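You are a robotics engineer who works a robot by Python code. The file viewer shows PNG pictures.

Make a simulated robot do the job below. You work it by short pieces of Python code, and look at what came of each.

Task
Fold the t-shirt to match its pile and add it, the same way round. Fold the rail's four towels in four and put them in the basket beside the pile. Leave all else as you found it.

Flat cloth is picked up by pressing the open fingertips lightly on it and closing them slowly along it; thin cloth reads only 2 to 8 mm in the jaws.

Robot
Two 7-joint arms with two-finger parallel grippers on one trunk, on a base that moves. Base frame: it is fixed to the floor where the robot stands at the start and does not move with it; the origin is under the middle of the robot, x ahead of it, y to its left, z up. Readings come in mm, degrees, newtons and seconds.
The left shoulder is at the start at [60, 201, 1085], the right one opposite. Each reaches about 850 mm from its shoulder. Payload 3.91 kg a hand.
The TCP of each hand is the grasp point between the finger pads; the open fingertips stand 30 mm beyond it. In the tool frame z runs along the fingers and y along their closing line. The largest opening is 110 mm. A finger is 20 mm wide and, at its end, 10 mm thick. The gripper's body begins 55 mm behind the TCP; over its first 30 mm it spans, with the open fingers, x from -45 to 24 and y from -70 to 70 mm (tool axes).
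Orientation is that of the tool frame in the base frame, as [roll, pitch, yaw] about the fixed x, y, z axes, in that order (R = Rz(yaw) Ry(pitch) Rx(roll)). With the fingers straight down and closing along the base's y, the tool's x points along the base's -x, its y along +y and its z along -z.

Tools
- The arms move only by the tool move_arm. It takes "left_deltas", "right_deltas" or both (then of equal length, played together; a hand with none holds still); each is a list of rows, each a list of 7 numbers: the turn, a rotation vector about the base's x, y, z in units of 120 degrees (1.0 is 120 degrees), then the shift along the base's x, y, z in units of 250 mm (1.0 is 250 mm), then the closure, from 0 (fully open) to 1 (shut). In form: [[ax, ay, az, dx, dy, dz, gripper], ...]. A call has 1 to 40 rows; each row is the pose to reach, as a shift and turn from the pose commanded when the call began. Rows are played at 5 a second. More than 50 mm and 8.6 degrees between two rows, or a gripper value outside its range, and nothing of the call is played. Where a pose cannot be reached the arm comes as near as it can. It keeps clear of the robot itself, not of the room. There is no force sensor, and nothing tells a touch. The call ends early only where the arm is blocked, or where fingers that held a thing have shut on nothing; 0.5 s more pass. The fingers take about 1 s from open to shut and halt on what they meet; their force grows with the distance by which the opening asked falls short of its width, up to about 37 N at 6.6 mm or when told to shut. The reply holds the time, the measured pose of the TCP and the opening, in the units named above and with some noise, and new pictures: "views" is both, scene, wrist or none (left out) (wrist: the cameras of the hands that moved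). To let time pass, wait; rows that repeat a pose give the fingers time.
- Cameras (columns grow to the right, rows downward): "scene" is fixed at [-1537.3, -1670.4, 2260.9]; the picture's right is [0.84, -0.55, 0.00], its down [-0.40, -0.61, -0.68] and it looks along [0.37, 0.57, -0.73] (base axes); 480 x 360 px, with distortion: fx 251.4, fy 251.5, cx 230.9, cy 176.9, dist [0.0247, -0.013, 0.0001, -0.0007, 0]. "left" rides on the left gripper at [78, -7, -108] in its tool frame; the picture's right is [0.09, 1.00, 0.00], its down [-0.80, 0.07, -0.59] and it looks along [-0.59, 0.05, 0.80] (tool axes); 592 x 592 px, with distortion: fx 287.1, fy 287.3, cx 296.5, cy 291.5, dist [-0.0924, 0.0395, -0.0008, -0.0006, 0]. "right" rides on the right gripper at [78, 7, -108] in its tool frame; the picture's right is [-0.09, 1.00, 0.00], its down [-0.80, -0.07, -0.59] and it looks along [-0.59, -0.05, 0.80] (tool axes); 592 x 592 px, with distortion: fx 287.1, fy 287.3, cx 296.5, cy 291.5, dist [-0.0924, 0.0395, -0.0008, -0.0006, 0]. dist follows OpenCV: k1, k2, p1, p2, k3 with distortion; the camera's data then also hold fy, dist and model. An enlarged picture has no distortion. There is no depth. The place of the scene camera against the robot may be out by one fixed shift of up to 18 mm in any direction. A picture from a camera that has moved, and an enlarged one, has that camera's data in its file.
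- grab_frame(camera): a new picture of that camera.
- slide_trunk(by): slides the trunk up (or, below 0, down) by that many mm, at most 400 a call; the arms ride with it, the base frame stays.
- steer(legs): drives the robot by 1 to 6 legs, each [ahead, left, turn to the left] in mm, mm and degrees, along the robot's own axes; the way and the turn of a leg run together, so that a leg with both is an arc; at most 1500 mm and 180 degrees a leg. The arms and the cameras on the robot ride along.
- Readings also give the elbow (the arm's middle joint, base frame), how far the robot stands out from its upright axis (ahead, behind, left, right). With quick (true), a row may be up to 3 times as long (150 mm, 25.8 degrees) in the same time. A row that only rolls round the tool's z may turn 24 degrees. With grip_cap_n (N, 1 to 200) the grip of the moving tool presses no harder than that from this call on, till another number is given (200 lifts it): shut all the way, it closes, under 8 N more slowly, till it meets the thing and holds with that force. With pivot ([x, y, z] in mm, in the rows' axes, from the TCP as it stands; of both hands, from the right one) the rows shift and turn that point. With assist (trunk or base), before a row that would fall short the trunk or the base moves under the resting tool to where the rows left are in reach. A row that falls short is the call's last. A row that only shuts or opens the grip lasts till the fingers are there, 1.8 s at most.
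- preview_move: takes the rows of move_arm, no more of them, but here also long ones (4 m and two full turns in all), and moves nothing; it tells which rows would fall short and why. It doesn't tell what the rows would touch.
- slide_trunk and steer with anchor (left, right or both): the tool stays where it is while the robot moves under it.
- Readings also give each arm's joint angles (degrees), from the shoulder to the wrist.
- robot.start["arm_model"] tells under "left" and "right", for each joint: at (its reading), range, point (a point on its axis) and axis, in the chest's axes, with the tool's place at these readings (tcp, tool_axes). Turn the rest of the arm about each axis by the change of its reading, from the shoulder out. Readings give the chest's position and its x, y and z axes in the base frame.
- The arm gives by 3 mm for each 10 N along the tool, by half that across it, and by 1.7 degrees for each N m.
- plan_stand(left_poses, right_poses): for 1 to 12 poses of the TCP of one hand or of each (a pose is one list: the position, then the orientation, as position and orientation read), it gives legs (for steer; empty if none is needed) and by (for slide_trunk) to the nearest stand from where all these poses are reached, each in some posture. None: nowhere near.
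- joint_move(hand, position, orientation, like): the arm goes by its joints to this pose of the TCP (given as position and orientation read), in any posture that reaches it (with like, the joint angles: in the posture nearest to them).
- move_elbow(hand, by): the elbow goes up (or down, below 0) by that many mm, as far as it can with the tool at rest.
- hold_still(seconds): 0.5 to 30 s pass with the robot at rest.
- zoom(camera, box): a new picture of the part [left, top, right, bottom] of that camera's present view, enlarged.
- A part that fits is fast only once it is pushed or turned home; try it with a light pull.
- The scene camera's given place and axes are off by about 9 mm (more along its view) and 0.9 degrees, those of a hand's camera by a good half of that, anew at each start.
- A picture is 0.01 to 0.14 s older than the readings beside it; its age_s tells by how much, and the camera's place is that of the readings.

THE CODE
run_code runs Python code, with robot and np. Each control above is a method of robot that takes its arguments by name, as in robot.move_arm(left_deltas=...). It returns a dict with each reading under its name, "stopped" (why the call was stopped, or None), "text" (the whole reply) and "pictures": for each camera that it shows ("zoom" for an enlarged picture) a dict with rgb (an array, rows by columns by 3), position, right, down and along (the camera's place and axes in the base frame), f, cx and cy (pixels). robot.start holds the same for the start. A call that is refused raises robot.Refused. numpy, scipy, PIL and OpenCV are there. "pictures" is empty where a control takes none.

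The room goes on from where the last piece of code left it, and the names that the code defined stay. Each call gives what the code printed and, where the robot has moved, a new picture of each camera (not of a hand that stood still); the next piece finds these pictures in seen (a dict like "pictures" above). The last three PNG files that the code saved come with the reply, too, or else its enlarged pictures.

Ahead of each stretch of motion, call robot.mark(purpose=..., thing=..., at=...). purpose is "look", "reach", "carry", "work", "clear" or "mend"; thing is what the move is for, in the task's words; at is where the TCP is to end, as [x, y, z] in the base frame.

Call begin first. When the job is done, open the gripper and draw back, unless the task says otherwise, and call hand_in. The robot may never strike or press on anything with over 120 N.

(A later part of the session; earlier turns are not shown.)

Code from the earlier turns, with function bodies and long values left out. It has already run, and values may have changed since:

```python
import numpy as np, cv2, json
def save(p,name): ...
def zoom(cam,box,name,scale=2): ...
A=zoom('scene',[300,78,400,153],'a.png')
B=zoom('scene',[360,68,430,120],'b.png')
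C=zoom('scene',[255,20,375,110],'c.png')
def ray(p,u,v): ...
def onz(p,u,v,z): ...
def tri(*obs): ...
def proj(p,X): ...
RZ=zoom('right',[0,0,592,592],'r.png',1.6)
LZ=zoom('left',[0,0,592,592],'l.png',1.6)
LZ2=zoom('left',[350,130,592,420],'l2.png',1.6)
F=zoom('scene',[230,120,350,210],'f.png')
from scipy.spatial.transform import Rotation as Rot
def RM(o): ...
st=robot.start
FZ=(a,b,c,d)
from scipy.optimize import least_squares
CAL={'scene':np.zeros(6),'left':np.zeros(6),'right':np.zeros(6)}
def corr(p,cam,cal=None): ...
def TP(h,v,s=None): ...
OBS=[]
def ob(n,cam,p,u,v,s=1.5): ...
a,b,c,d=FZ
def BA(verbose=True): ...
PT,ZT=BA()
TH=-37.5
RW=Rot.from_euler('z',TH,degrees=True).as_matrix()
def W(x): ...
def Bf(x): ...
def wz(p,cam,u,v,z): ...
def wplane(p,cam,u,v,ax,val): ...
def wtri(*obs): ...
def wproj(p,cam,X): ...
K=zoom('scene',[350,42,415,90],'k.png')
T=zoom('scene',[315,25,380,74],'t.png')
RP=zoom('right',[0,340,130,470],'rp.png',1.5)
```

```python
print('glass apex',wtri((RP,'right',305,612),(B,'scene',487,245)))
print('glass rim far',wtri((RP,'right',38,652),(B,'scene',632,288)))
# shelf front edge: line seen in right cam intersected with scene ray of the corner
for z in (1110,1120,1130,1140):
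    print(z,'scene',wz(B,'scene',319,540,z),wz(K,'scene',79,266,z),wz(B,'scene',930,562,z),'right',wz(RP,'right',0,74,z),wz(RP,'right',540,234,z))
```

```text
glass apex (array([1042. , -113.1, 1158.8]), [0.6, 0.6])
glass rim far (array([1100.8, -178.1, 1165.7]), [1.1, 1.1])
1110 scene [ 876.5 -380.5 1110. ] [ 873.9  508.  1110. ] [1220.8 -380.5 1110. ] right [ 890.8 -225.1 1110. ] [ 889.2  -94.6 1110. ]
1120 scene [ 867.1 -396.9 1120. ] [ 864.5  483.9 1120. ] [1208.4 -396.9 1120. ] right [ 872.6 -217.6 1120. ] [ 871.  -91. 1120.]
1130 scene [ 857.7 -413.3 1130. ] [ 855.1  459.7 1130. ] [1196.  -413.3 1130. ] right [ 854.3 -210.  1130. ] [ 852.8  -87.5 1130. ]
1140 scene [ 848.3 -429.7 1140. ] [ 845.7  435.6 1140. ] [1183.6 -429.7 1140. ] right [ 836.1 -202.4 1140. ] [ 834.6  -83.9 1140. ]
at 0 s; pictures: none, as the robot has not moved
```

```python
ZS=1127
for n,(u,v,z) in dict(topFoldNear=(226,171,1162),topFoldFar=(665,178,1162),topShNear=(386,432,1162),topShFar=(884,440,1162),neckN=(527,488,1162),neckF=(790,492,1162),lowFoldN=(214,204,1140),lowShN=(352,462,1140),lowShF=(851,478,1140),lneckN=(492,519,1140),lneckF=(754,530,1140)).items(): print(n,wz(B,'scene',u,v,z))
print('basket bottom',[wz(K,'scene',u,v,ZS) for u,v in((290,541),(735,560),(148,312))])
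for z in (1210,1225,1240): print('rim',z,[wz(K,'scene',u,v,z) for u,v in((310,428),(828,440),(168,178),(615,185))])
for y in (545,560,575):
    print(y,'green',[wplane(T,'scene',u,v,1,y) for u,v in((445,214),(787,223),(319,587),(600,600))],'blue',[wplane(T,'scene',u,v,1,y) for u,v in((375,212),(251,596))])
    print('   rail end',wplane(T,'scene',830,244,1,y),wplane(C,'scene',37,157,1,y),'red',[wplane(C,'scene',u,v,1,y) for u,v in((78,146),(254,148),(219,350))],'yel',[wplane(C,'scene',u,v,1,y) for u,v in((285,150),(465,153),(247,348))])
for y in (630,640):print('mount',wplane(T,'scene',790,203,1,y),wplane(T,'scene',820,180,1,y),wplane(T,'scene',772,180,1,y))
print('red back corner ray',[wplane(LZ2,'left',737,455,1,y) for y in (560,575,590)], wplane(LZ2,'left',625,343,1,544))
print('wall corner',wplane(K,'scene',540,80,0,1200),wplane(K,'scene',540,80,0,1195))
```

```text
topFoldNear [ 905.4  -33.8 1162. ]
topFoldFar [1180.2  -25.4 1162. ]
topShNear [ 902.6 -347.6 1162. ]
topShFar [1185.1 -337.5 1162. ]
neckN [ 962.2 -403.4 1162. ]
neckF [1108.7 -397.8 1162. ]
lowFoldN [ 906.6  -34.5 1140. ]
lowShN [ 894.  -344.1 1140. ]
lowShF [1176.3 -342.6 1140. ]
lneckN [ 953.9 -400.9 1140. ]
lneckF [1098.3 -402.6 1140. ]
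basket bottom [array([ 889.3,   71.3, 1127. ]), array([1154. ,   63.7, 1127. ]), array([ 886.4,  396. , 1127. ])]
rim 1210 [array([ 861.6,   45.2, 1210. ]), array([1163.3,   48.5, 1210. ]), array([ 872.6,  408.6, 1210. ]), array([1162.7,  414.9, 1210. ])]
rim 1225 [array([ 846.4,   12.1, 1225. ]), array([1143.8,   15.5, 1225. ]), array([ 857.2,  370.3, 1225. ]), array([1143.2,  376.6, 1225. ])]
rim 1240 [array([ 831.1,  -20.9, 1240. ]), array([1124.2,  -17.6, 1240. ]), array([ 841.8,  332.1, 1240. ]), array([1123.7,  338.2, 1240. ])]
545 green [array([ 719.7,  545. , 1289.9]), array([ 947.7,  545. , 1288.8]), array([ 710.8,  545. , 1033.9]), array([ 913.8,  545. , 1030. ])] blue [array([ 672.7,  545. , 1290.2]), array([ 664.,  545., 1026.])]
   rail end [ 981.1  545.  1276.1] [-134.2  545.  1273.1] red [array([ -82.9,  545. , 1287.3]), array([ 140.3,  545. , 1289.4]), array([ 132.6,  545. , 1032.1])] yel [array([ 179.7,  545. , 1287.8]), array([ 405.3,  545. , 1288.8]), array([ 170. ,  545. , 1035.8])]
560 green [array([ 724.6,  560. , 1284.7]), array([ 953.8,  560. , 1283.6]), array([ 715.7,  560. , 1027.4]), array([ 919.7,  560. , 1023.4])] blue [array([ 677.4,  560. , 1285. ]), array([ 668.6,  560. , 1019.4])]
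   rail end [ 987.5  560.  1270.9] [-133.8  560.  1267.8] red [array([ -82.2,  560. , 1282.1]), array([ 142.1,  560. , 1284.2]), array([ 134.4,  560. , 1025.5])] yel [array([ 181.7,  560. , 1282.6]), array([ 408.6,  560. , 1283.6]), array([ 172. ,  560. , 1029.3])]
575 green [array([ 729.5,  575. , 1279.6]), array([ 960. ,  575. , 1278.5]), array([ 720.6,  575. , 1020.8]), array([ 925.7,  575. , 1016.9])] blue [array([ 682. ,  575. , 1279.9]), array([ 673.3,  575. , 1012.8])]
   rail end [ 993.8  575.  1265.6] [-133.5  575.  1262.6] red [array([ -81.6,  575. , 1276.9]), array([ 144.,  575., 1279.]), array([ 136.2,  575. , 1019. ])] yel [array([ 183.8,  575. , 1277.4]), array([ 411.8,  575. , 1278.4]), array([ 174. ,  575. , 1022.8])]
mount [ 979.5  630.  1272.5] [ 994.   630.  1287.6] [ 961.8  630.  1287. ]
mount [ 983.6  640.  1269.1] [ 998.1  640.  1284.3] [ 965.8  640.  1283.7]
red back corner ray [array([ 139.9,  560. , 1099.3]), array([ 136.8,  575. , 1086.6]), array([ 133.7,  590. , 1073.9])] [ 134.1  544.  1033. ]
wall corner [1200.   650.5 1188. ] [1195.   640.1 1191.8]
at 0 s; pictures: none, as the robot has not moved
```

```python
r=robot.preview_move(left_deltas=[[0,0,0,0.3,0,-0.5,0]])
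print({k:v for k,v in r.items() if k!='pictures'})
Q=zoom('scene',[235,60,315,120],'q.png')
Q2=zoom('scene',[285,20,345,65],'q2.png')
Q3=zoom('scene',[220,90,320,190],'q3.png')
print([m for m in dir(robot) if not m.startswith('_')])
```

```text
{'stopped': None, 'text': 'every row is in reach', 'every row is in reach': ''}
['Refused', 'start']
at 0 s; pictures: scene, q.png, q2.png, q3.png
```

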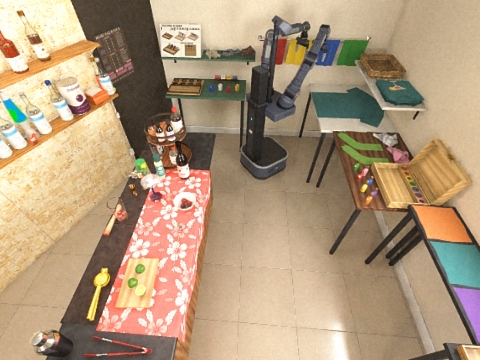

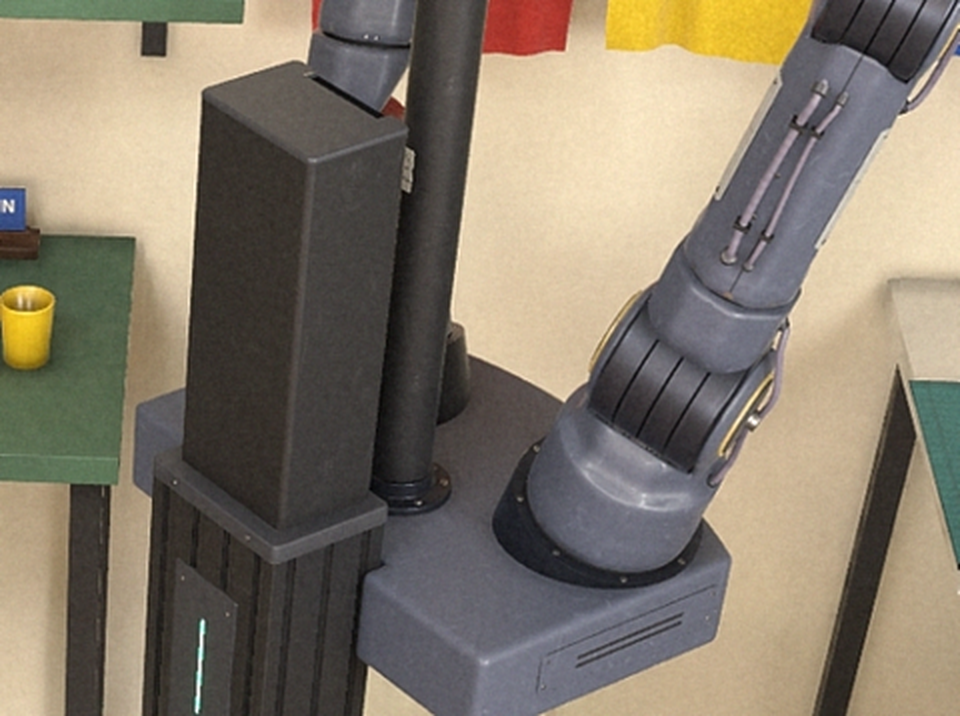

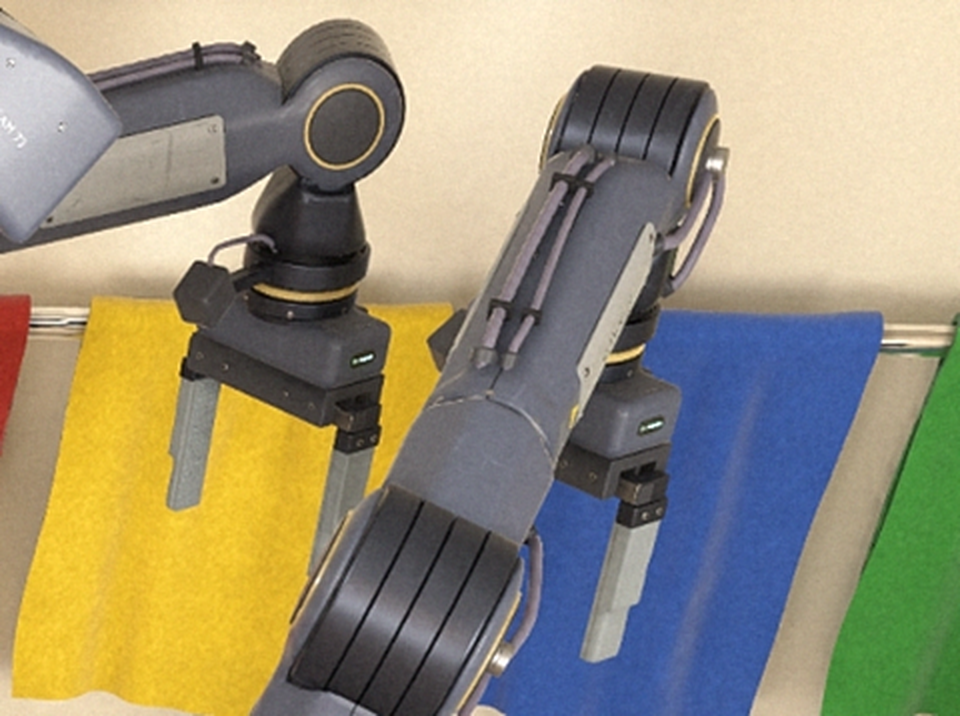

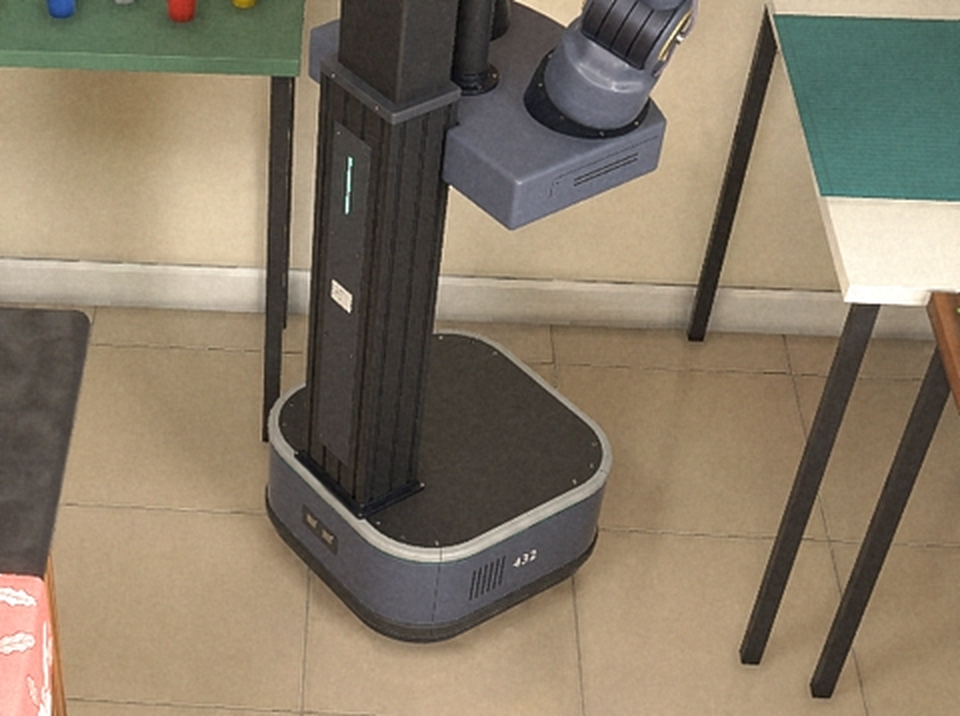

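```python
Qc=corr(Q,'scene');Q3c=corr(Q3,'scene')
for z in (880,900,920,940): print(z,[onz(Qc,u,v,z) for u,v in((480,660),(728,558),(138,405),(520,372))])
o,d=ray(Qc,718,635);print([o+d*(y-o[1])/d[1] for y in(-230,-250,-270)])
for z in (180,210,240): print(z,[onz(Q3c,u,v,z) for u,v in((440,560),(612,460),(450,333),(272,420),(520,535),(530,375))])
Lc=corr(LZ,'left');print([onz(Lc,u,v,210) for u,v in((325,20),(580,20),(450,112))])
Rc=corr(RZ,'right');print([onz(Rc,u,v,z) for u,v in((590,30),(420,5),(750,3)) for z in (850,920)])
```

```text
880 [array([ -89.5, -189.8,  880. ]), array([ 172.5, -190. ,  880. ]), array([-89.7, 274.9, 880. ]), array([224.1, 132.9, 880. ])]
900 [array([-110.5, -211.3,  900. ]), array([ 147.7, -211.5,  900. ]), array([-110.7,  246.7,  900. ]), array([198.5, 106.7, 900. ])]
920 [array([-131.5, -232.8,  920. ]), array([ 122.8, -233. ,  920. ]), array([-131.7,  218.4,  920. ]), array([173. ,  80.5, 920. ])]
940 [array([-152.5, -254.3,  940. ]), array([  98. , -254.5,  940. ]), array([-152.7,  190.1,  940. ]), array([147.4,  54.3, 940. ])]
[array([ 133.6, -230. ,  843. ]), array([ 110.4, -250. ,  862.6]), array([  87.2, -270. ,  882.3])]
180 [array([-129.5, -181.9,  180. ]), array([ 257.6, -155.9,  180. ]), array([240.6, 260.8, 180. ]), array([-162.8,  243.6,  180. ]), array([  13.5, -208.7,  180. ]), array([285.4,  90.5, 180. ])]
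210 [array([-149.8, -203.5,  210. ]), array([ 231.7, -177.8,  210. ]), array([215. , 232.9, 210. ]), array([-182.6,  215.9,  210. ]), array([  -8.8, -229.8,  210. ]), array([259.1,  65. , 210. ])]
240 [array([-170.1, -225. ,  240. ]), array([ 205.8, -199.7,  240. ]), array([189.3, 205. , 240. ]), array([-202.4,  188.3,  240. ]), array([ -31.2, -250.9,  240. ]), array([232.8,  39.6, 240. ])]
[array([ 125. , -246.1,  210. ]), array([ 84.3, 240.4, 210. ]), array([241.8,  -0.8, 210. ])]
[array([176.2, -48.3, 850. ]), array([185.2, -62.5, 920. ]), array([ 144.8, -207.8,  850. ]), array([ 157.6, -202.9,  920. ]), array([171.7,  99.3, 850. ]), array([181.2,  67.4, 920. ])]
at 0 s; pictures: none, as the robot has not moved
```

```python
AM=robot.start['arm_model']
R0=np.diag([-1.,1,-1])
def ori(yaw=0,tilt=0,spin=0,side=0):
    # room-frame tool orientation: tilt = fingers lean forward along yaw; spin about tool z
    return Rot.from_euler('z',yaw,degrees=True).as_matrix()@Rot.from_euler('y',-tilt,degrees=True).as_matrix()@Rot.from_euler('x',side,degrees=True).as_matrix()@R0@Rot.from_euler('z',spin,degrees=True).as_matrix()
def rod(a,t):
    K=np.array([[0,-a[2],a[1]],[a[2],0,-a[0]],[-a[1],a[0],0]]);return np.eye(3)+np.sin(t)*K+(1-np.cos(t))*K@K
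MD={h:dict(at=np.array(AM[h]['at']),rng=np.array(AM[h]['range']),pt=np.array(AM[h]['point']),ax=np.array([np.array(a)/np.linalg.norm(a) for a in AM[h]['axis']]),tcp=np.array(AM[h]['tcp']),R=Rot.from_matrix(np.array(AM[h]['tool_axes']).T).as_matrix()) for h in AM}
def fk(h,q):
    m=MD[h];R=np.eye(3);t=np.zeros(3);P=[];Ax=[]
    for i in range(7):
        P.append(R@m['pt'][i]+t);Ax.append(R@m['ax'][i])
        Ri=rod(m['ax'][i],np.radians(q[i]-m['at'][i]));t=R@(m['pt'][i]-Ri@m['pt'][i])+t;R=R@Ri
    return R@m['tcp']+t,R@m['R'],np.array(P),np.array(Ax)
def standT(s): return Rot.from_euler('z',s[2],degrees=True).as_matrix(),np.array([s[0],s[1],s[3]],float)
def ik(h,s,p,R,q0,pref=None,k=0.0,it=60):
    Rs,ts=standT(s);p=Rs.T@(np.array(p,float)-ts);R=Rs.T@R;q=np.array(q0,float);m=MD[h]
    for n in range(it):
        x,Rx,P,Ax=fk(h,q)
        e=np.concatenate([(p-x)/300,Rot.from_matrix(R@Rx.T).as_rotvec()])
        if np.abs(e).max()<5e-4 and (k==0 or n>10): break
        J=np.vstack([np.cross(Ax,x-P).T/300,Ax.T])
        free=np.ones(7)
        for _ in range(3):
            Jf=J*free;Ji=Jf.T@np.linalg.inv(Jf@Jf.T+1e-3*np.eye(6));dq=Ji@e
            if pref is not None and n<10: dq+=free*((np.eye(7)-Ji@Jf)@np.radians(pref-q))*k
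            dq=np.degrees(dq);dq*=min(1,15/max(1e-9,np.abs(dq).max()))
            bad=((q+dq<m['rng'][:,0]+1)&(dq<0))|((q+dq>m['rng'][:,1]-1)&(dq>0))
            if not (bad&(free>0)).any():break
            free[bad]=0
        q=np.clip(q+dq,m['rng'][:,0]+1,m['rng'][:,1]-1)
    return q,float(np.linalg.norm(e[:3])*300+np.degrees(np.linalg.norm(e[3:])))
def spheres(h,s,q,w=110):
    Rs,ts=standT(s);x,Rx,P,Ax=fk(h,q);S=[]
    for f in np.linspace(0.25,1,5):S.append((P[1]+(P[3]-P[1])*f,62,'upper'))
    f0=P[4]-Ax[4]*np.dot(P[4]-P[3],Ax[4])
    for f in np.linspace(0,1,7):S.append((f0+(P[5]-f0)*f,55 if f<.9 else 58,'fore' if f<.9 else 'wrist'))
    for v,r,n in (([0,0,-160],42,'flange'),([0,0,-120],45,'flange'),([-10,45,-80],36,'body'),([-10,-45,-80],36,'body'),([-10,0,-85],38,'body'),([82,0,-114],27,'cam'),([0,w/2+7,-35],13,'fing'),([0,-w/2-7,-35],13,'fing'),([0,w/2+5,0],11,'fing'),([0,-w/2-5,0],11,'fing')):
        S.append((x+Rx@np.array(v,float),r,n))
    return [(Rs@c+ts,r,n) for c,r,n in S]
BOX={'shelf':([860,-410,1109],[1200,468,1127]),'table':([488,-267,760],[1200,635,782]),'wallX':([1197,-3000,0],[1300,3000,3000]),'wallY':([-3000,635,0],[3000,800,3000]),
 'rail':([-135,550,1255],[990,635,1285]),'towels':([-90,540,1025],[955,585,1285]),'basket':([866,45,1127],[1168,415,1212]),'pile':([895,-403,1127],[1183,-28,1163]),
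 'green':([-1100,215,700],[-255,635,790]),'gshelf':([-1100,430,1090],[-170,635,1200]),'brown':([590,-1100,700],[1200,-270,800])}
def boxd(c,b):
    lo,hi=np.array(b[0]),np.array(b[1]);d=np.maximum(lo-c,c-hi)
    return np.linalg.norm(np.maximum(d,0))+min(d.max(),0)
def clear(h,s,q,w=110,skip=()):
    out={}
    Rs,ts=standT(s)
    for c,r,n in spheres(h,s,q,w):
        for k,b in BOX.items():
            if k in skip or (k=='table' and n=='fing'):continue
            d=boxd(c,b)-r
            if d<out.get(k,(1e9,))[0]: out[k]=(round(d),n)
        if n not in('upper',):
            cl=Rs.T@(c-ts)
            d=min(boxd(cl,([-125,-225,-248],[175,225,-172])),boxd(cl,([-260,-90,-1000],[-40,90,600])),min(np.linalg.norm(cl-np.array([59,sy*y,z]))-75 for sy in(1,-1) for y,z in((160,-115),(180,-60),(201,0))))-r
            if d<out.get('self',(1e9,))[0]: out['self']=(round(d),n)
    return out
def pair(s,ql,qr,w=60):
    a=spheres('left',s,ql,w);b=spheres('right',s,qr,w)
    return min((round(np.linalg.norm(c-d)-r-t),n,m) for c,r,n in a for d,t,m in b)
def slerp(Ra,Rb,f): return Rot.from_rotvec(Rot.from_matrix(Rb@Ra.T).as_rotvec()*f).as_matrix()@Ra
def simpath(s,paths,q0,show=True,thr=45,k=0.0,skip=(),w=60):
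    # paths: {hand:[(p,R),...]} equal length; straight between
    Rs,ts=standT(s);q={h:np.array(q0[h],float) for h in q0};n=len(next(iter(paths.values())))
    for i in range(n):
        st_={h:fk(h,q[h]) for h in paths};worst={h:{} for h in paths};pw=(1e9,);err={h:0 for h in paths}
        for f in np.linspace(0,1,7)[1:]:
            for h in paths:
                p0=Rs@st_[h][0]+ts;Ra=Rs@st_[h][1];p,R=paths[h][i][:2]
                q[h],e=ik(h,s,p0+(np.array(p)-p0)*f,slerp(Ra,R,f),q[h],MD[h]['at'],k);err[h]=max(err[h],e)
                for kk,v in clear(h,s,q[h],w,skip).items():
                    if v[0]<worst[h].get(kk,(thr,))[0]: worst[h][kk]=v
            pw=min(pw,pair(s,q['left'],q['right'],w))
        if show:
            for h in paths: print(i,h[0],np.round(paths[h][i][0]).astype(int),'q',np.round(q[h]).astype(int),'el',np.round(Rs@fk(h,q[h])[2][3]+ts).astype(int),'ERR %.0f'%err[h] if err[h]>1 else '',worst[h],pw if (pw[0]<thr and h==list(paths)[-1]) else '')
    return q
q0={h:MD[h]['at'] for h in MD}
s=(290,182,0,1085)
def tip(p,R): return np.array(p,float)-R@np.array([0,0,30.])
def WP(p,R): return (tip(p,R),R)
Lp=[WP((850,400,900),ori(20,45)),WP((995,525,789),ori(30,45)),WP((995,440,880),ori(20,60)),WP((995,321,930),ori(10,70)),WP((995,200,880),ori(0,60)),WP((995,117,795),ori(0,45))]
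Rp=[WP((560,200,900),ori(60,0)),WP((530,415,782),ori(90,0)),WP((530,380,830),ori(90,10)),WP((530,321,850),ori(90,20)),WP((530,270,830),ori(90,30)),WP((530,227,795),ori(90,35))]
q=simpath(s,{'left':Lp,'right':Rp},q0)
print('alt');Rp=[WP((560,200,900),ori(30,0)),WP((530,405,782),ori(30,0)),WP((530,380,830),ori(30,0)),WP((530,321,850),ori(30,0)),WP((530,270,830),ori(30,0)),WP((530,237,795),ori(30,0))]
q=simpath(s,{'left':Lp,'right':Rp},q0)
```

```text
0 l [830 393 921] q [ -28   45  -28  115 -130   25  152] el [ 560  360 1348]  {} 
0 r [560 200 930] q [-35  39  13 124 -35  40  19] el [ 520    5 1376]  {} 
1 l [977 514 810] q [ -12   75  -42   73 -115    5  150] el [ 668  352 1191]  {'table': (24, 'cam')} 
1 r [530 415 812] q [-51  78  19  86 -43  44   7] el [ 556  198 1240]  {'self': (-10, 'body')} (-55, 'upper', 'fore')
2 l [971 431 895] q [ -13   61  -22   89 -142   32  157] el [ 637  378 1261]  {'table': (32, 'cam')} 
2 r [530 375 860] q [-47  64  18 104 -47  31  10] el [ 558  139 1299]  {'self': (-16, 'body')} (-39, 'upper', 'fore')
3 l [967 316 940] q [ -22   61  -18   93 -146   44  159] el [ 623  334 1276]  {} 
3 r [530 311 878] q [-44  53  11 122 -55  10  14] el [ 544   85 1341]  {'self': (0, 'body')} (6, 'upper', 'fore')
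4 l [969 200 895] q [ -29   69  -16   83 -136   31  149] el [ 626  282 1249]  {} 
4 r [530 255 856] q [-53  55 -15 134 -53 -25   7] el [ 514  123 1344]  {'self': (-10, 'body')} 
5 l [974 117 816] q [-31  84 -15  60 -80  22  98] el [ 636  232 1178]  {'table': (30, 'cam')} 
5 r [530 210 820] q [-46  65 -23 138 -51 -45  -8] el [ 560  142 1294]  {'self': (-16, 'body')} (10, 'upper', 'fore')
alt
0 l [830 393 921] q [ -28   45  -28  115 -130   25  152] el [ 560  360 1348]  {} 
0 r [560 200 930] q [-37  38  11 124 -34  39  47] el [ 516    9 1378]  {} 
1 l [977 514 810] q [ -12   75  -42   73 -115    5  150] el [ 668  352 1191]  {'table': (24, 'cam')} 
1 r [530 405 812] q [-56  76  11  88 -33  40  61] el [ 532  207 1258]  {'self': (-14, 'cam')} (-55, 'upper', 'fore')
2 l [971 431 895] q [ -13   61  -22   89 -142   32  157] el [ 637  378 1261]  {'table': (32, 'cam')} 
2 r [530 380 860] q [-54  67  13  95 -32  42  60] el [ 530  172 1298]  {'self': (-6, 'cam')} (-45, 'upper', 'fore')
3 l [967 316 940] q [ -22   61  -18   93 -146   44  159] el [ 623  334 1276]  {} 
3 r [530 321 880] q [-51  58  12 107 -34  38  60] el [ 528  129 1331]  {'self': (9, 'cam')} (-27, 'upper', 'fore')
4 l [969 200 895] q [ -29   69  -16   83 -136   31  149] el [ 626  282 1249]  {} 
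4 r [530 270 860] q [-49  56   7 117 -38  30  61] el [ 532  115 1336]  {'self': (22, 'body')} (-13, 'upper', 'fore')
5 l [974 117 816] q [-31  84 -15  60 -80  22  98] el [ 636  232 1178]  {'table': (30, 'cam')} 
5 r [530 237 825] q [-50  59   1 121 -42  20  63] el [ 536  131 1324]  {'self': (-1, 'cam')} (-40, 'upper', 'fore')
at 0 s; pictures: none, as the robot has not moved
```

```python
import itertools,time
def yawto(h,s,p):
    Rs,ts=standT(s);sh=Rs@MD[h]['pt'][1]+ts;return np.degrees(np.arctan2(p[1]-sh[1],p[0]-sh[0]))
def score(s,paths,skip=(),w=60):
    q={h:MD[h]['at'].copy() for h in paths};best=(1e9,)
    for i in range(len(paths['left'])):
        for h in paths:
            q[h],e=ik(h,s,paths[h][i][0],paths[h][i][1],q[h],it=30)
            if e>2: return (-100-e,'reach',h,i)
            best=min(best,((q[h][3]-18)*3,'ext',h,i))
            for k,v in clear(h,s,q[h],w,skip).items():
                if k=='table':continue
                best=min(best,(v[0],k+v[1],h,i))
        p=pair(s,q['left'],q['right'],w);best=min(best,(p[0],p[1]+p[2],'',i))
    return best
t0=time.time();res=[]
for deep,near in (('left','right'),('right','left')):
  for X,Y,Hd in itertools.product((150,200,250,300),(60,140,220),(-25,0,25,45)):
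    s=(X,Y,Hd,1085)
    D=[((995,525,789),40),((995,321,870),48),((995,117,795),40)]
    N=[(530,405,782),(530,321,850),(530,237,795)]
    P={deep:[WP(p,ori(np.clip(yawto(deep,s,p),-40,45),t)) for p,t in D],near:[WP(p,ori(90 if near=='right' else -90,0)) for p in N]}
    res.append((score(s,P),deep,s))
res.sort(key=lambda r:-r[0][0])
for r in res[:12]:print(r)
print(time.time()-t0)
```

```text
((9, 'towelsupper', 'left', 0), 'right', (250, 140, 45, 1085))
((np.float64(5.254037927069266), 'ext', 'right', 0), 'right', (200, 140, 45, 1085))
((5, 'selfbody', 'left', 2), 'right', (250, 220, 25, 1085))
((1, 'shelffore', 'right', 1), 'right', (300, 60, 45, 1085))
((-7, 'selfbody', 'left', 2), 'right', (300, 140, 25, 1085))
((-8, 'upperwrist', '', 2), 'left', (150, 220, -25, 1085))
((-9, 'upperfore', '', 0), 'left', (200, 220, -25, 1085))
((-10, 'towelsfore', 'left', 0), 'left', (250, 220, 0, 1085))
((-19, 'selfbody', 'left', 2), 'right', (300, 140, 45, 1085))
((-24, 'upperfore', '', 1), 'left', (250, 140, 0, 1085))
((-25, 'towelsupper', 'left', 0), 'right', (150, 220, 45, 1085))
((-25, 'towelsupper', 'left', 0), 'right', (200, 220, 45, 1085))
1.530557632446289
at 0 s; pictures: none, as the robot has not moved
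```

```python
def ik3(h,s,p,R,j3=0,q0=None):
    # IK with joint 3 fixed
    m=MD[h];old=m['rng'][2].copy();m['rng'][2]=[j3-1.01,j3+1.01]
    q=(m['at'] if q0 is None else q0).copy();q[2]=j3
    if q0 is None:
        Rs,ts=standT(s);wv=Rs.T@(np.array(p)-R[:,2]*205-ts)-m['pt'][1];a=np.degrees(np.arctan2(wv[1],wv[0]))
        q[0]=a if h=='left' else -a;q[1]=55;q[3]=90;q[4]=0;q[5]=40;q[6]=0
    try: return ik(h,s,p,R,q,it=35)
    finally: m['rng'][2]=old
def score(s,paths,skip=(),w=60,j3s=(0,),det=False):
    best=(1e9,)
    for j3 in j3s:
      q={h:None for h in paths}
      for i in range(len(next(iter(paths.values())))):
        for h in paths:
            q[h],e=ik3(h,s,paths[h][i][0],paths[h][i][1],j3,q[h])
            if e>2: return (-100-e,'reach',h,i)
            best=min(best,(round((q[h][3]-15)*3),'ext',h,i),(round((152-q[h][3])*4),'flex',h,i))
            c=clear(h,s,q[h],w,skip)
            if det: print(j3,i,h,np.round(q[h]).astype(int),{k:v for k,v in c.items() if v[0]<60})
            for k,v in c.items():
                if k=='table':
                    if v[0]<8: best=min(best,(v[0]-8,k+v[1],h,i))
                    continue
                best=min(best,(v[0]+(15 if k=='self' else 0),k+v[1],h,i))
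        if len(paths)==2:
            p=pair(s,q['left'],q['right'],w);best=min(best,(p[0]+15,p[1]+p[2],'',i))
            if det: print('  pair',p)
    return best
def search(fun,lo,hi,n=250,it=350,seed=0,x0=None):
    rg=np.random.default_rng(seed);lo=np.array(lo,float);hi=np.array(hi,float)
    pop=[(fun(x),x) for x in ([np.array(x0,float)] if x0 is not None else [])+list(lo+(hi-lo)*rg.random((n,len(lo))))];pop.sort(key=lambda r:-r[0][0]);pop=pop[:5]
    for i in range(it):
        j=i%len(pop) if i<it//2 else 0
        x=np.clip(pop[j][1]+(hi-lo)*rg.normal(size=len(lo))*(.1 if i<it*.6 else .04),lo,hi);f=fun(x)
        if f[0]>=pop[j][0][0]: pop[j]=(f,x)
        if i>=it//2-1: pop.sort(key=lambda r:-r[0][0])
    return pop
def sidepaths(x,deep,sg):
    near='right' if deep=='left' else 'left';s=tuple(x[:4]);yc=182
    D=[((995,yc+sg*343,789),x[4],x[5]),((995,yc+sg*139,865),(x[4]+x[6])/2,min(55,x[5]+10)),((995,yc-sg*65,795),x[6],x[5])]
    N=[(530,yc+sg*225,782),(530,yc+sg*139,850),(530,yc+sg*53,795)]
    return s,{deep:[WP(p,ori(y,t)) for p,y,t in D],near:[WP(p,ori(x[7],x[8])) for p in N]}
t0=time.time()
for sg in (1,-1):
  for deep in ('left','right'):
    pop=search(lambda x:score(*sidepaths(x,deep,sg)),[100,-50,-50,950,-50,25,-50,-100,-20],[380,330,50,1140,50,45,50,100,45])
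    print(sg,deep);[print('  ',f,np.round(x)) for f,x in pop[:2]]
print(time.time()-t0)
```

```text
1 left
   (32, 'towelsupper', 'left', 0) [ 246.  156.   10. 1024.   34.   44.  -17.  -63.  -20.]
   (16, 'upperwrist', '', 0) [307. 171.   1. 960.  48.  35. -50. 100.  23.]
1 right
   (54, 'shelffore', 'right', 1) [183. 127.  50. 998.  37.  45.  -6.  23.   0.]
   (45, 'shelffore', 'right', 2) [307.  84.  36. 950.  26.  45.   3.  18. -20.]
-1 left
   (66, 'brownfing', 'left', 0) [180.  42. -28. 974.  -6.  45.   9. 100.  17.]
   (50, 'shelffore', 'left', 1) [222. 233. -42. 961. -42.  43.  16.  55. -20.]
-1 right
   (65, 'shelfwrist', 'right', 1) [210.  16.  20. 950. -19.  45.  19. -75.   7.]
   (51, 'shelffore', 'right', 1) [297. 117.  -6. 950.   3.  44.  50.  58. -20.]
55.741984128952026
at 0 s; pictures: none, as the robot has not moved
```

```python
J3=(-20,0,20)
pop=search(lambda x:score(*sidepaths(x,'right',1),j3s=J3),[120,50,20,950,20,35,-20,0,0],[330,220,55,1050,45,45,30,1,25],n=60,it=160,x0=[200,120,45,990,35,45,0,0,0])
[print('  ',f,np.round(x)) for f,x in pop[:2]];X1=pop[0][1]
print(score(*sidepaths(X1,'right',1),j3s=(0,),det=True))
pop=search(lambda x:score(*sidepaths(x,'right',-1),j3s=J3),[120,-50,-10,950,-35,35,-20,-1,0],[330,150,45,1050,10,45,40,0,25],n=60,it=160,x0=[210,16,20,980,-19,45,19,0,7])
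[print('  ',f,np.round(x)) for f,x in pop[:2]];X2=pop[0][1]
print(score(*sidepaths(X2,'right',-1),j3s=(0,),det=True))
pop=search(lambda x:score(*sidepaths(x,'left',-1),j3s=J3),[120,-50,-50,950,-45,35,-20,-1,0],[330,250,0,1050,10,45,40,0,25],n=60,it=160,x0=[180,42,-28,974,-6,45,9,0,7])
[print('  ',f,np.round(x)) for f,x in pop[:2]];X3=pop[0][1]
print(score(*sidepaths(X3,'left',-1),j3s=(0,),det=True))
```

```text
(50, 'shelffore', 'right', 1) [225.  50.  55. 963.  36.  45.  -5.   1.   6.]
   (41, 'shelffore', 'right', 1) [236.  66.  55. 963.  33.  42.  -7.   1.  13.]
0 0 right [  9  72   0  33 -42  31  29] {'table': (24, 'cam')}
0 0 left [-30  50   0  91 -21  45  -9] {}
  pair (154, 'wrist', 'fore')
0 1 right [  16   40    0   84 -107   30  105] {'shelf': (53, 'fore')}
0 1 left [-43  43   0  95 -17  52   0] {}
  pair (163, 'wrist', 'fore')
0 2 right [  33   33    0   97 -104   31  113] {'shelf': (54, 'fore'), 'table': (30, 'cam')}
0 2 left [-52  49   0 100 -18  41  13] {}
  pair (129, 'wrist', 'upper')
(53, 'shelffore', 'right', 1)
   (62, 'shelffore', 'right', 1) [259. -34.  14. 964. -11.  45.  29.  -1.   0.]
   (50, 'shelffore', 'right', 0) [259. -50.  26. 981. -22.  44.  11.   0.   1.]
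0 0 right [  4  49   0  86 -99  29 100] {'table': (24, 'cam')}
0 0 left [-54  43   0 116 -19  39  56] {}
  pair (74, 'wrist', 'upper')
0 1 right [ -14   53    0   80 -104   28  101] {}
0 1 left [-45  25   0 122 -19  50  44] {}
  pair (100, 'wrist', 'fore')
0 2 right [-23  81   0  37 -42  30  31] {'table': (30, 'cam')}
0 2 left [-27  25   0 130 -29  38  38] {}
  pair (83, 'wrist', 'upper')
(62, 'shelffore', 'right', 1)
   (63, 'ext', 'left', 0) [196. 203. -42. 950. -27.  45.  13.  -1.   4.]
   (41, 'shelffore', 'left', 1) [236. 175. -36. 962. -16.  40.  11.  -1.   5.]
0 0 left [  2  72   0  36 -48  33  38] {'table': (24, 'cam')}
0 0 right [-35  45   0 100 -23  44  11] {}
  pair (100, 'upper', 'wrist')
0 1 left [  10   42    0   80 -100   32   99] {}
0 1 right [-49  41   0  97 -17  54  18] {}
  pair (113, 'upper', 'wrist')
0 2 left [ 27  38   0  87 -94  31 100] {'table': (30, 'cam')}
0 2 right [-58  51   0  97 -16  46  29] {}
  pair (72, 'upper', 'wrist')
(63, 'ext', 'left', 0)
at 0 s; pictures: none, as the robot has not moved
```

```python
CH=np.array([[-132,-233],[133,-233],[160,-200],[185,-70],[185,70],[160,200],[133,233],[-132,233]],float)
def bodyclear(s):
    Rs,ts=standT(s);c=CH@Rs[:2,:2].T+ts[:2]
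    d=488-c[:,0].max()
    if s[3]-248>782: d=max(d,s[3]-248-782-20)
    out=[(round(d),'chest-table','',0)]
    for leg in ((533,-247),(532,589),(638,-313),(-282,240),(-269,581)):
        l=Rs[:2,:2].T@(np.array(leg)-ts[:2]);dd=np.abs(l)-160
        out.append((round(np.linalg.norm(np.maximum(dd,0))-90-20),'base-leg',leg,0))
    pts=np.array([[-290,-100],[-290,100],[-132,233],[-132,-233],[133,233]],float)@Rs[:2,:2].T+ts[:2]
    out.append((round(min(boxd(np.array([*p,760]),BOX['green']) for p in pts)),'green','',0))
    out.append((round(615-(ts[1]+160*(abs(Rs[1,0])+abs(Rs[1,1]))+90)),'base-wall','',0))
    return min(out)
def sc2(s,paths,**k): return min(score(s,paths,**k),bodyclear(s),key=lambda r:r[0])
pop=search(lambda x:sc2(*sidepaths(x,'right',1),j3s=J3),[120,50,20,950,20,35,-20,0,0],[330,220,55,1050,45,45,30,1,25],n=40,it=200,x0=[190,120,48,975,37,45,0,0,0])
[print('  ',f,np.round(x),bodyclear(x[:4])) for f,x in pop[:3]];X1=pop[0][1]
print(score(*sidepaths(X1,'right',1),j3s=(0,),det=True))
```

```text
(41, 'towelsupper', 'left', 0) [179.  95.  55. 954.  45.  45.  16.   0.   0.] (42, 'chest-table', '', 0)
   (0, 'chest-table', '', 0) [ 239.   70.   55. 1050.   24.   40.    6.    0.    0.] (0, 'chest-table', '', 0)
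   (-6, 'towelsupper', 'left', 0) [232.  98.  44. 982.  42.  40. -20.   1.  21.] (-1, 'chest-table', '', 0)
0 0 right [ 17  70   0  30 -16  31  -5] {'table': (24, 'cam')}
0 0 left [-38  59   0  77 -18  58  -5] {}
  pair (119, 'wrist', 'upper')
0 1 right [  28   36    0   81 -106    6   89] {'shelf': (47, 'fore')}
0 1 left [-49  53   0  78 -14  65   3] {}
  pair (149, 'wrist', 'upper')
0 2 right [ 47  31   0  90 -99   3  83] {'table': (30, 'cam')}
0 2 left [-58  59   0  83 -13  56  12] {}
  pair (106, 'wrist', 'upper')
(44, 'ext', 'right', 0)
at 0 s; pictures: none, as the robot has not moved
```

```python
LAST=dict(robot.start);CMD={};GR={'left':0.,'right':0.};PICS=[]
def upd(r,reset=()):
    global LAST
    LAST={**LAST,**r}
    for h in reset: CMD[h]=meas(h)
    if r.get('stopped'): print('STOPPED:',r['stopped'])
    return r
def meas(h): return W(LAST[h+'_position']),RW.T@RM(LAST[h+'_orientation'])
def stand():
    x,y,hd=LAST['robot x, y, heading'];p=W([x,y,0]);return (p[0],p[1],hd-TH,LAST['chest position'][2])
def Q_(): return {h:np.array(LAST[h+'_joint angles']) for h in ('left','right')}
def status():
    s=stand();print('t',LAST['t'],'stand',np.round(s,1))
    for h in ('left','right'):
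        p,R=meas(h);print(' ',h,'tcp',p,'tip',p+R[:,2]*30,'d',p-CMD[h][0],'ang %.1f'%np.degrees(Rot.from_matrix(R@CMD[h][1].T).magnitude()),'w',LAST[h+'_width'],'q',np.round(Q_()[h]).astype(int),'el',W(LAST[h+'_elbow']).round(),{k:v for k,v in clear(h,s,Q_()[h],LAST[h+'_width']).items() if v[0]<45})
def leg(s0,s1):
    d=Rot.from_euler('z',-s0[2],degrees=True).as_matrix()[:2,:2]@(np.array(s1[:2])-np.array(s0[:2]));ph=np.radians(s1[2]-s0[2])
    if abs(ph)>1e-4: d=np.linalg.solve(np.array([[np.sin(ph),np.cos(ph)-1],[1-np.cos(ph),np.sin(ph)]])/ph,d)
    return [round(float(d[0]),1),round(float(d[1]),1),round(float(s1[2]-s0[2]),1)]
def drive(*ss,anchor=None):
    cur=stand();legs=[]
    for s1 in ss: legs.append(leg(cur,s1));cur=s1
    r=robot.steer(legs=legs,**({'anchor':anchor} if anchor else {}));return upd(r,('left','right'))
def trunk(z,anchor=None):
    r=robot.slide_trunk(by=round(float(z-stand()[3]),1),**({'anchor':anchor} if anchor else {}));return upd(r,('left','right'))
def mark(purpose,thing,p): robot.mark(purpose=purpose,thing=thing,at=[round(float(v)) for v in Bf(p)])
def cl(w): return float(np.clip(1-w/110.,0,1))
def rows(paths,step=40,ang=7.5,nrows=None):
    # paths {hand:[(p,R,width or None[,n])]} ; equal lengths
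    out={h:[] for h in paths};cur={h:(CMD[h][0],CMD[h][1],GR[h]) for h in paths}
    for i in range(len(next(iter(paths.values())))):
        n=1
        for h in paths:
            wp=paths[h][i]
            n=max(n,int(np.ceil(np.linalg.norm(np.array(wp[0])-cur[h][0])/step-1e-6)),int(np.ceil(np.degrees(Rot.from_matrix(wp[1]@cur[h][1].T).magnitude())/ang-1e-6)),wp[3] if len(wp)>3 else 1)
        for h in paths:
            wp=paths[h][i];p=np.array(wp[0],float);R=wp[1];g=cur[h][2] if len(wp)<3 or wp[2] is None else cl(wp[2])
            for k in range(1,n+1):
                f=k/n;pp=cur[h][0]+(p-cur[h][0])*f;RR=slerp(cur[h][1],R,f);gg=cur[h][2]+(g-cur[h][2])*f
                out[h].append((pp,RR,gg))
            cur[h]=(p,R,g)
    return out
def torows(h,L): return [[*(Bf(Rot.from_matrix(R@CMD[h][1].T).as_rotvec(degrees=True))/120).tolist(),*(Bf(p-CMD[h][0])/250).tolist(),float(g)] for p,R,g in L]
def play(out,views='none',dry=False,**kw):
    n=len(next(iter(out.values())))
    if dry:
        r=robot.preview_move(**{h+'_deltas':torows(h,out[h][:40]) for h in out});print(n,'rows:',r['text']);return r
    for a in range(0,n,40):
        r=robot.move_arm(**{h+'_deltas':torows(h,out[h][a:a+40]) for h in out},**({'views':views} if views!='none' else {}),**kw)
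        upd(r)
        for h in out: CMD[h]=out[h][a:a+40][-1][:2];GR[h]=out[h][a:a+40][-1][2]
        bad=[h for h in out if np.linalg.norm(meas(h)[0]-CMD[h][0])>12]
        if r.get('stopped') or bad:
            print('!!',bad,r['text'][:600])
            for h in out: CMD[h]=meas(h)
            raise RuntimeError('move ended short')
    return r
def go(left=None,right=None,step=40,ang=7.5,**kw):
    return play(rows({h:v for h,v in (('left',left),('right',right)) if v is not None},step,ang),**kw)
def TW(p,R,w=None,n=1): return (tip(p,R),R,w,n)
for h in ('left','right'): CMD[h]=meas(h)
mark('reach','t-shirt',(995,525,800))
r=drive((180,105,52));print(r['text'])
r=trunk(965);status()
```

```text
t: 2.2
left_position: [548.7, 123.3, 1281.2]
left_orientation: [-180.0, -0.1, -165.6]
left_width: 109.9
left_joint angles: [-45.5, 17.4, -6.2, 71.4, -13.9, 103.8, 37.5]
left_elbow: [269.0, 242.0, 1412.0]
right_position: [569.8, -114.3, 1325.9]
right_orientation: [180.0, -0.2, -165.6]
right_width: 109.9
right_joint angles: [-24.1, 3.8, 9.7, 72.6, -18.8, 114.1, 27.8]
right_elbow: [357.0, -306.0, 1405.0]
trunk travel left (down, up): [-529.0, 61.0]
robot x, y, heading: [204.7, -27.8, 14.4]
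stands out: [420.0, 290.0, 320.0, 390.0]
chest position: [203.8, -27.0, 1084.5]
chest axes: [[0.9685, 0.2489, -0.0011], [-0.2489, 0.9685, 0.0003], [0.0011, 0.0, 1.0]]
t 4.2 stand [179.2 102.5  51.9 964.9]
  left tcp [ 360.6  432.1 1162.4] tip [ 360.5  432.1 1132.4] d [0. 0. 0.] ang 0.0 w 109.9 q [-46  18  -6  71 -14 104  37] el [  66.  356. 1293.] {'towels': (38, 'body')}
  right tcp [ 521.5  256.  1207.3] tip [ 521.5  255.9 1177.3] d [0. 0. 0.] ang 0.0 w 109.9 q [-24   4  10  72 -19 114  28] el [ 470.  -24. 1285.] {}
at 4 s; pictures: scene, right, left
```

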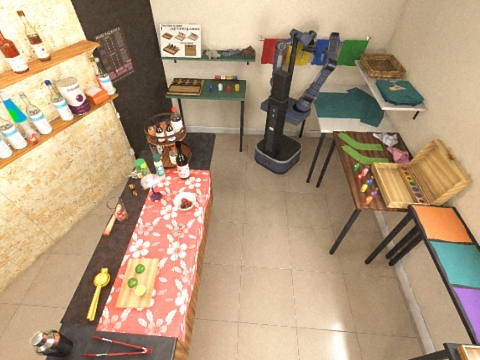

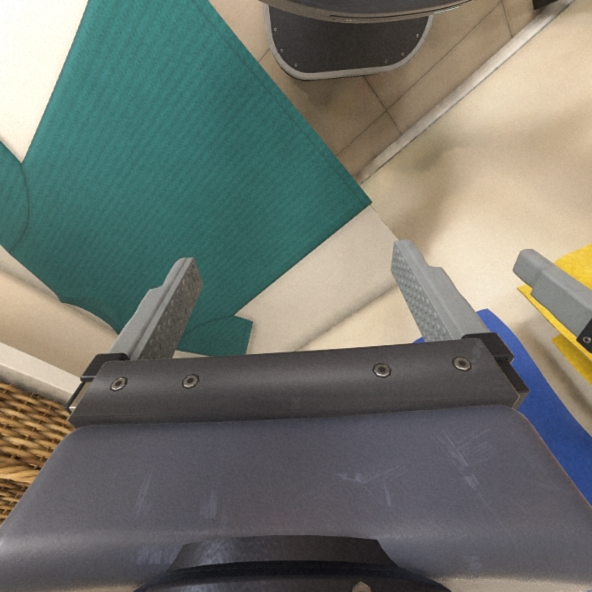

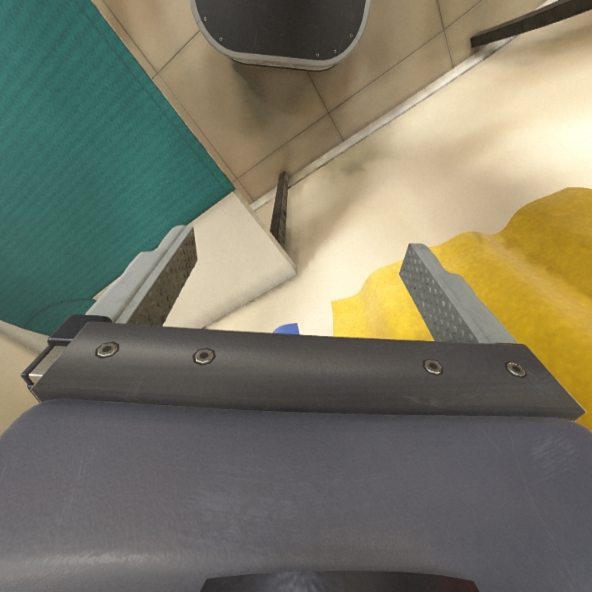

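```python
R1=seen['right'];L1=seen['left']
n1=zoom('right',[0,180,180,360],'n1.png',1.5)
n2=zoom('right',[440,230,592,382],'n2.png',1.5)
n3=zoom('right',[200,170,400,370],'n3.png',1.5)
```

```text
at 4 s; pictures: n1.png, n2.png, n3.png
```

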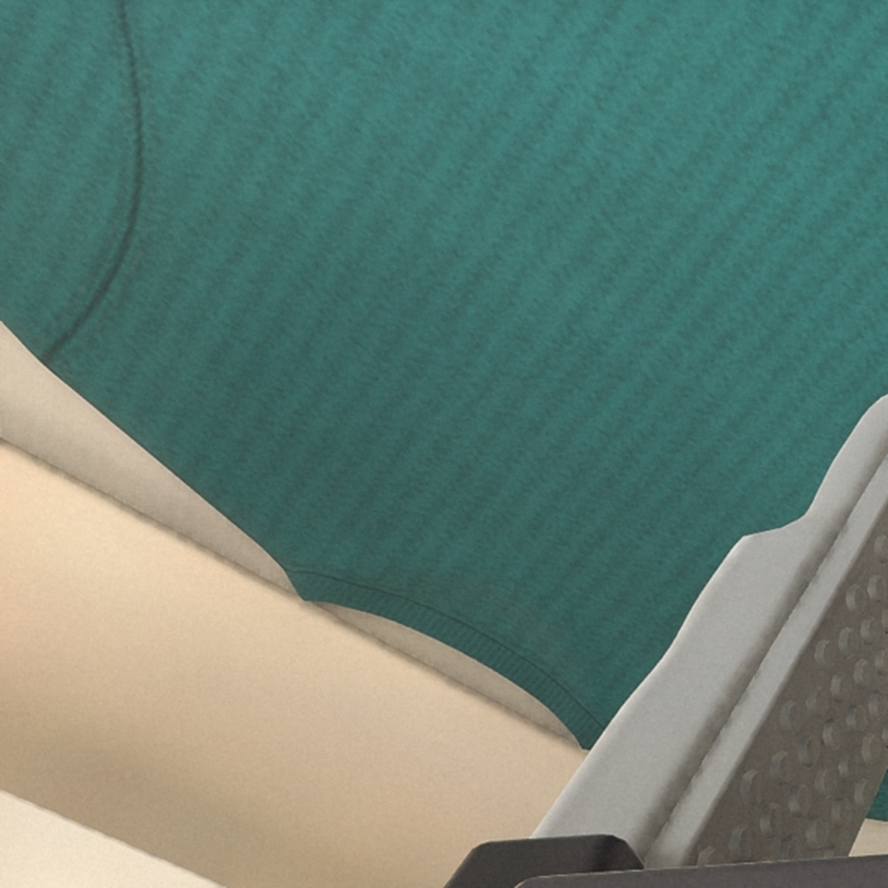

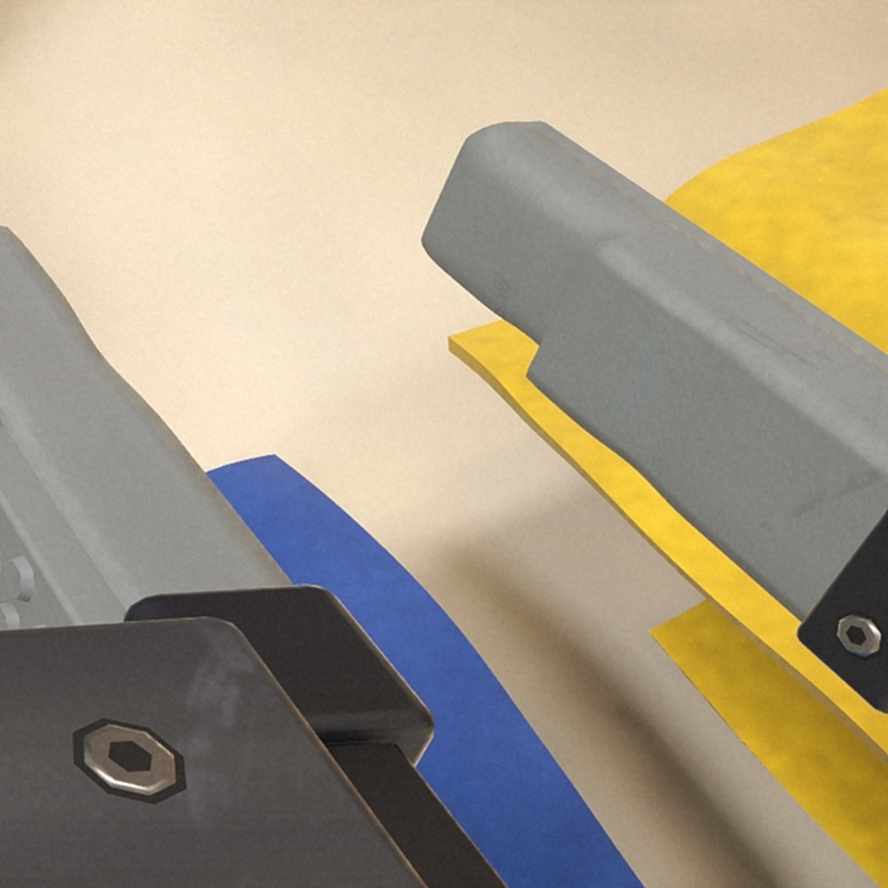

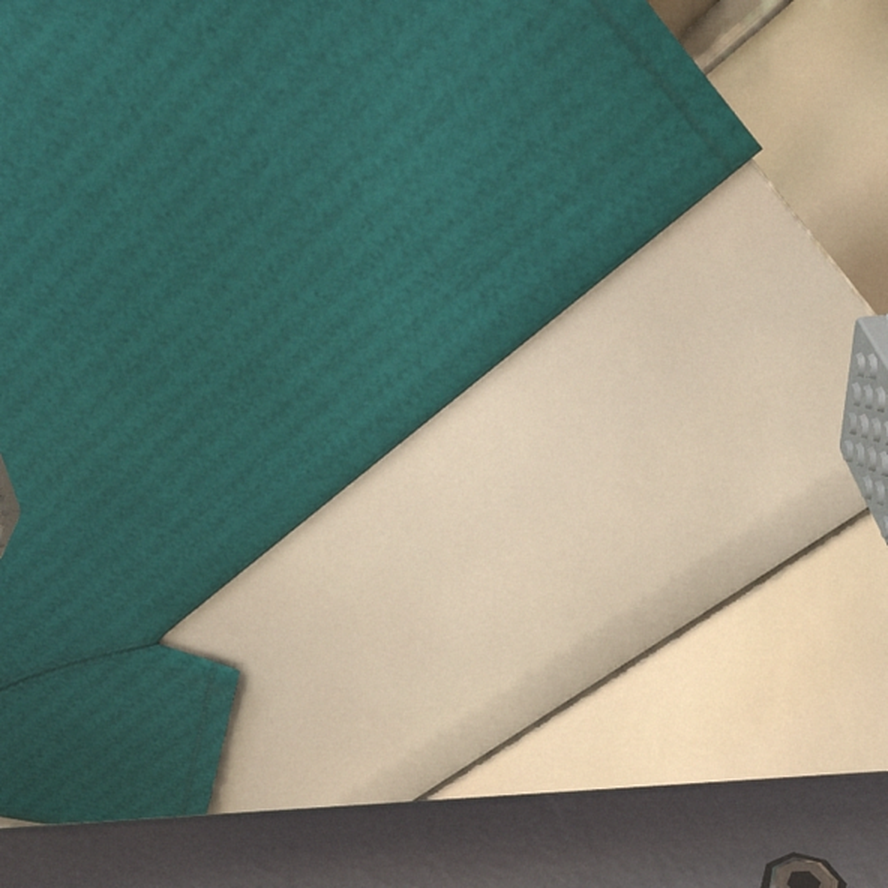

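```python
ob('t_hemL','right',n3,761,149,3);ob('t_hemL','left',L1,235,189,1)
ob('t_pitL','right',n3,161,641,3);ob('t_pitL','scene',A,467,141,2)
ob('t_cufL','right',n3,238,669,3);ob('t_cufL','scene',A,443,120,2)
ob('t_pitR','right',R1,22,163,1);ob('t_pitR','scene',A,581,390,2);ob('t_pitR','right',FZ[2],110,906-592,5)
ob('t_shR','right',n1,48,361,4);ob('t_shR','scene',A,797,374,2)
ob('t_tabL','left',L1,297,274,1.5)
ob('f1','right',R1,388,110,1.5);ob('f1','left',L1,329,112,1.5);ob('f4','left',L1,443,29,1.5)
ob('yelR','right',n2,449,342,4);ob('yelR','left',L1,331,301,1.5);ob('yelR','right',R0,497,313,1.5)
PT,ZT=BA()
for k,v in PT.items(): print(k,W(v))
for n,(u,v) in dict(neckR=(305,600),neckL=(583,748),neckbase=(283,568),mid=(440,640),wall=(100,492)).items(): print(n,wz(n1,'right',u,v,ZT))
print('table edge',wz(n3,'right',800,222,ZT-2),'wall',wz(n3,'right',700,622,ZT-2))
print('yel back',[wplane(n2,'right',650,631,1,y) for y in (565,575,585)],'blue',wplane(n2,'right',275,455,1,545))
```

```text
Traceback (most recent call last):
  File "code20", line 10, in <module>
    PT,ZT=BA()
          ~~^^
  File "code6", line 41, in BA
    oo=[(corr(o[2],o[1]),o[3],o[4]) for o in OBS if isinstance(o[0],str) and o[0]==n]
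         ~~~~^^^^^^^^^^^
  File "code6", line 6, in corr
    R=np.array([p['right'],p['down'],p['along']],float).T
                ~^^^^^^^^^
IndexError: only integers, slices (`:`), ellipsis (`...`), numpy.newaxis (`None`) and integer or boolean arrays are valid indices
at 4 s; pictures: none, as the robot has not moved
```

```python
OBS[-1]=('yelR','right',robot.start['pictures']['right'],497,313,1.5)
PT,ZT=BA()
for k,v in PT.items(): print(k,W(v))
for n,(u,v) in dict(neckR=(305,600),neckL=(583,748),neckbase=(283,568),mid=(440,640),wall=(100,492)).items(): print(n,wz(n1,'right',u,v,ZT))
print('table edge',wz(n3,'right',800,222,ZT-2),'wall',wz(n3,'right',700,622,ZT-2))
print('yel back',[wplane(n2,'right',650,631,1,y) for y in (565,575,585)],'blue',wplane(n2,'right',275,455,1,545))
```

```text
('t_hemL', 'left', array([1.1, 2. ]))
{'scene': [-0.6, -0.54, 0.26, 3.32, 4.66, 4.37], 'left': [0.41, 0.07, 0.36, -3.42, 1.98, 7.82], 'right': [-0.48, -0.02, 0.17, 1.87, -5.37, -3.38]} table 780.278057201295
{'f1': array([504.4, 245.3,  -0.1]), 'f2': array([ 585.5, -385.2,   -0.1]), 'f3': array([862.1, -27.5,  -0. ]), 'f4': array([147.1, 517.2,  -0. ]), 'f5': array([ 244.3, -126.6,   -0. ]), 'redc': array([ 436.3,  350.8, 1033.9]), 't_cufL': array([ 990.7, -154.9,  780.6]), 't_hemL': array([647.6,  47.4, 780.3]), 't_hemR': array([ 344.4, -345.5,  780.6]), 't_pitL': array([ 976.8, -200.5,  780.1]), 't_pitR': array([ 673.7, -598.5,  780.1]), 't_shR': array([ 878.9, -705.5,  780.5]), 't_slv': array([ 688.4, -775.3,  780.2]), 't_slv2': array([ 631.2, -622.9,  780.7]), 't_tabL': array([774.1, 201.9, 779.9]), 't_tabR': array([ 229.6, -506.6,  779.9]), 'yelL': array([ 465.5,  328.4, 1037.8]), 'yelR': array([ 649.9,  195.6, 1022.9])}
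f1 [250.9 501.6  -0.1]
f2 [699.   50.8  -0.1]
f3 [700.7 503.   -0. ]
f4 [-198.1  499.9   -0. ]
f5 [270.9  48.3  -0. ]
redc [ 132.6  543.9 1033.9]
t_cufL [880.2 480.2 780.6]
t_hemL [484.9 431.8 780.3]
t_hemR [483.5 -64.4 780.6]
t_pitL [897.  435.5 780.1]
t_pitR [898.9 -64.7 780.1]
t_shR [1126.7  -24.7  780.5]
t_slv [1018.1 -196.   780.2]
t_slv2 [ 880.  -109.9  780.7]
t_tabL [491.3 631.4 779.9]
t_tabR [ 490.5 -262.2  779.9]
yelL [ 169.3  543.9 1037.8]
yelR [ 396.6  550.8 1022.9]
neckR [1189.5  109.5  780.3]
neckL [1189.4  260.4  780.3]
neckbase [1175.3   93.7  780.3]
mid [1166.1  169.7  780.3]
wall [1190.3   14.3  780.3]
table edge [491.4 473.4 778.3] wall [664.5 636.8 778.3]
yel back [array([ 408.4,  565. , 1098.4]), array([ 406.9,  575. , 1092.5]), array([ 405.5,  585. , 1086.6])] blue [ 441.   545.  1033.8]
at 4 s; pictures: none, as the robot has not moved
```

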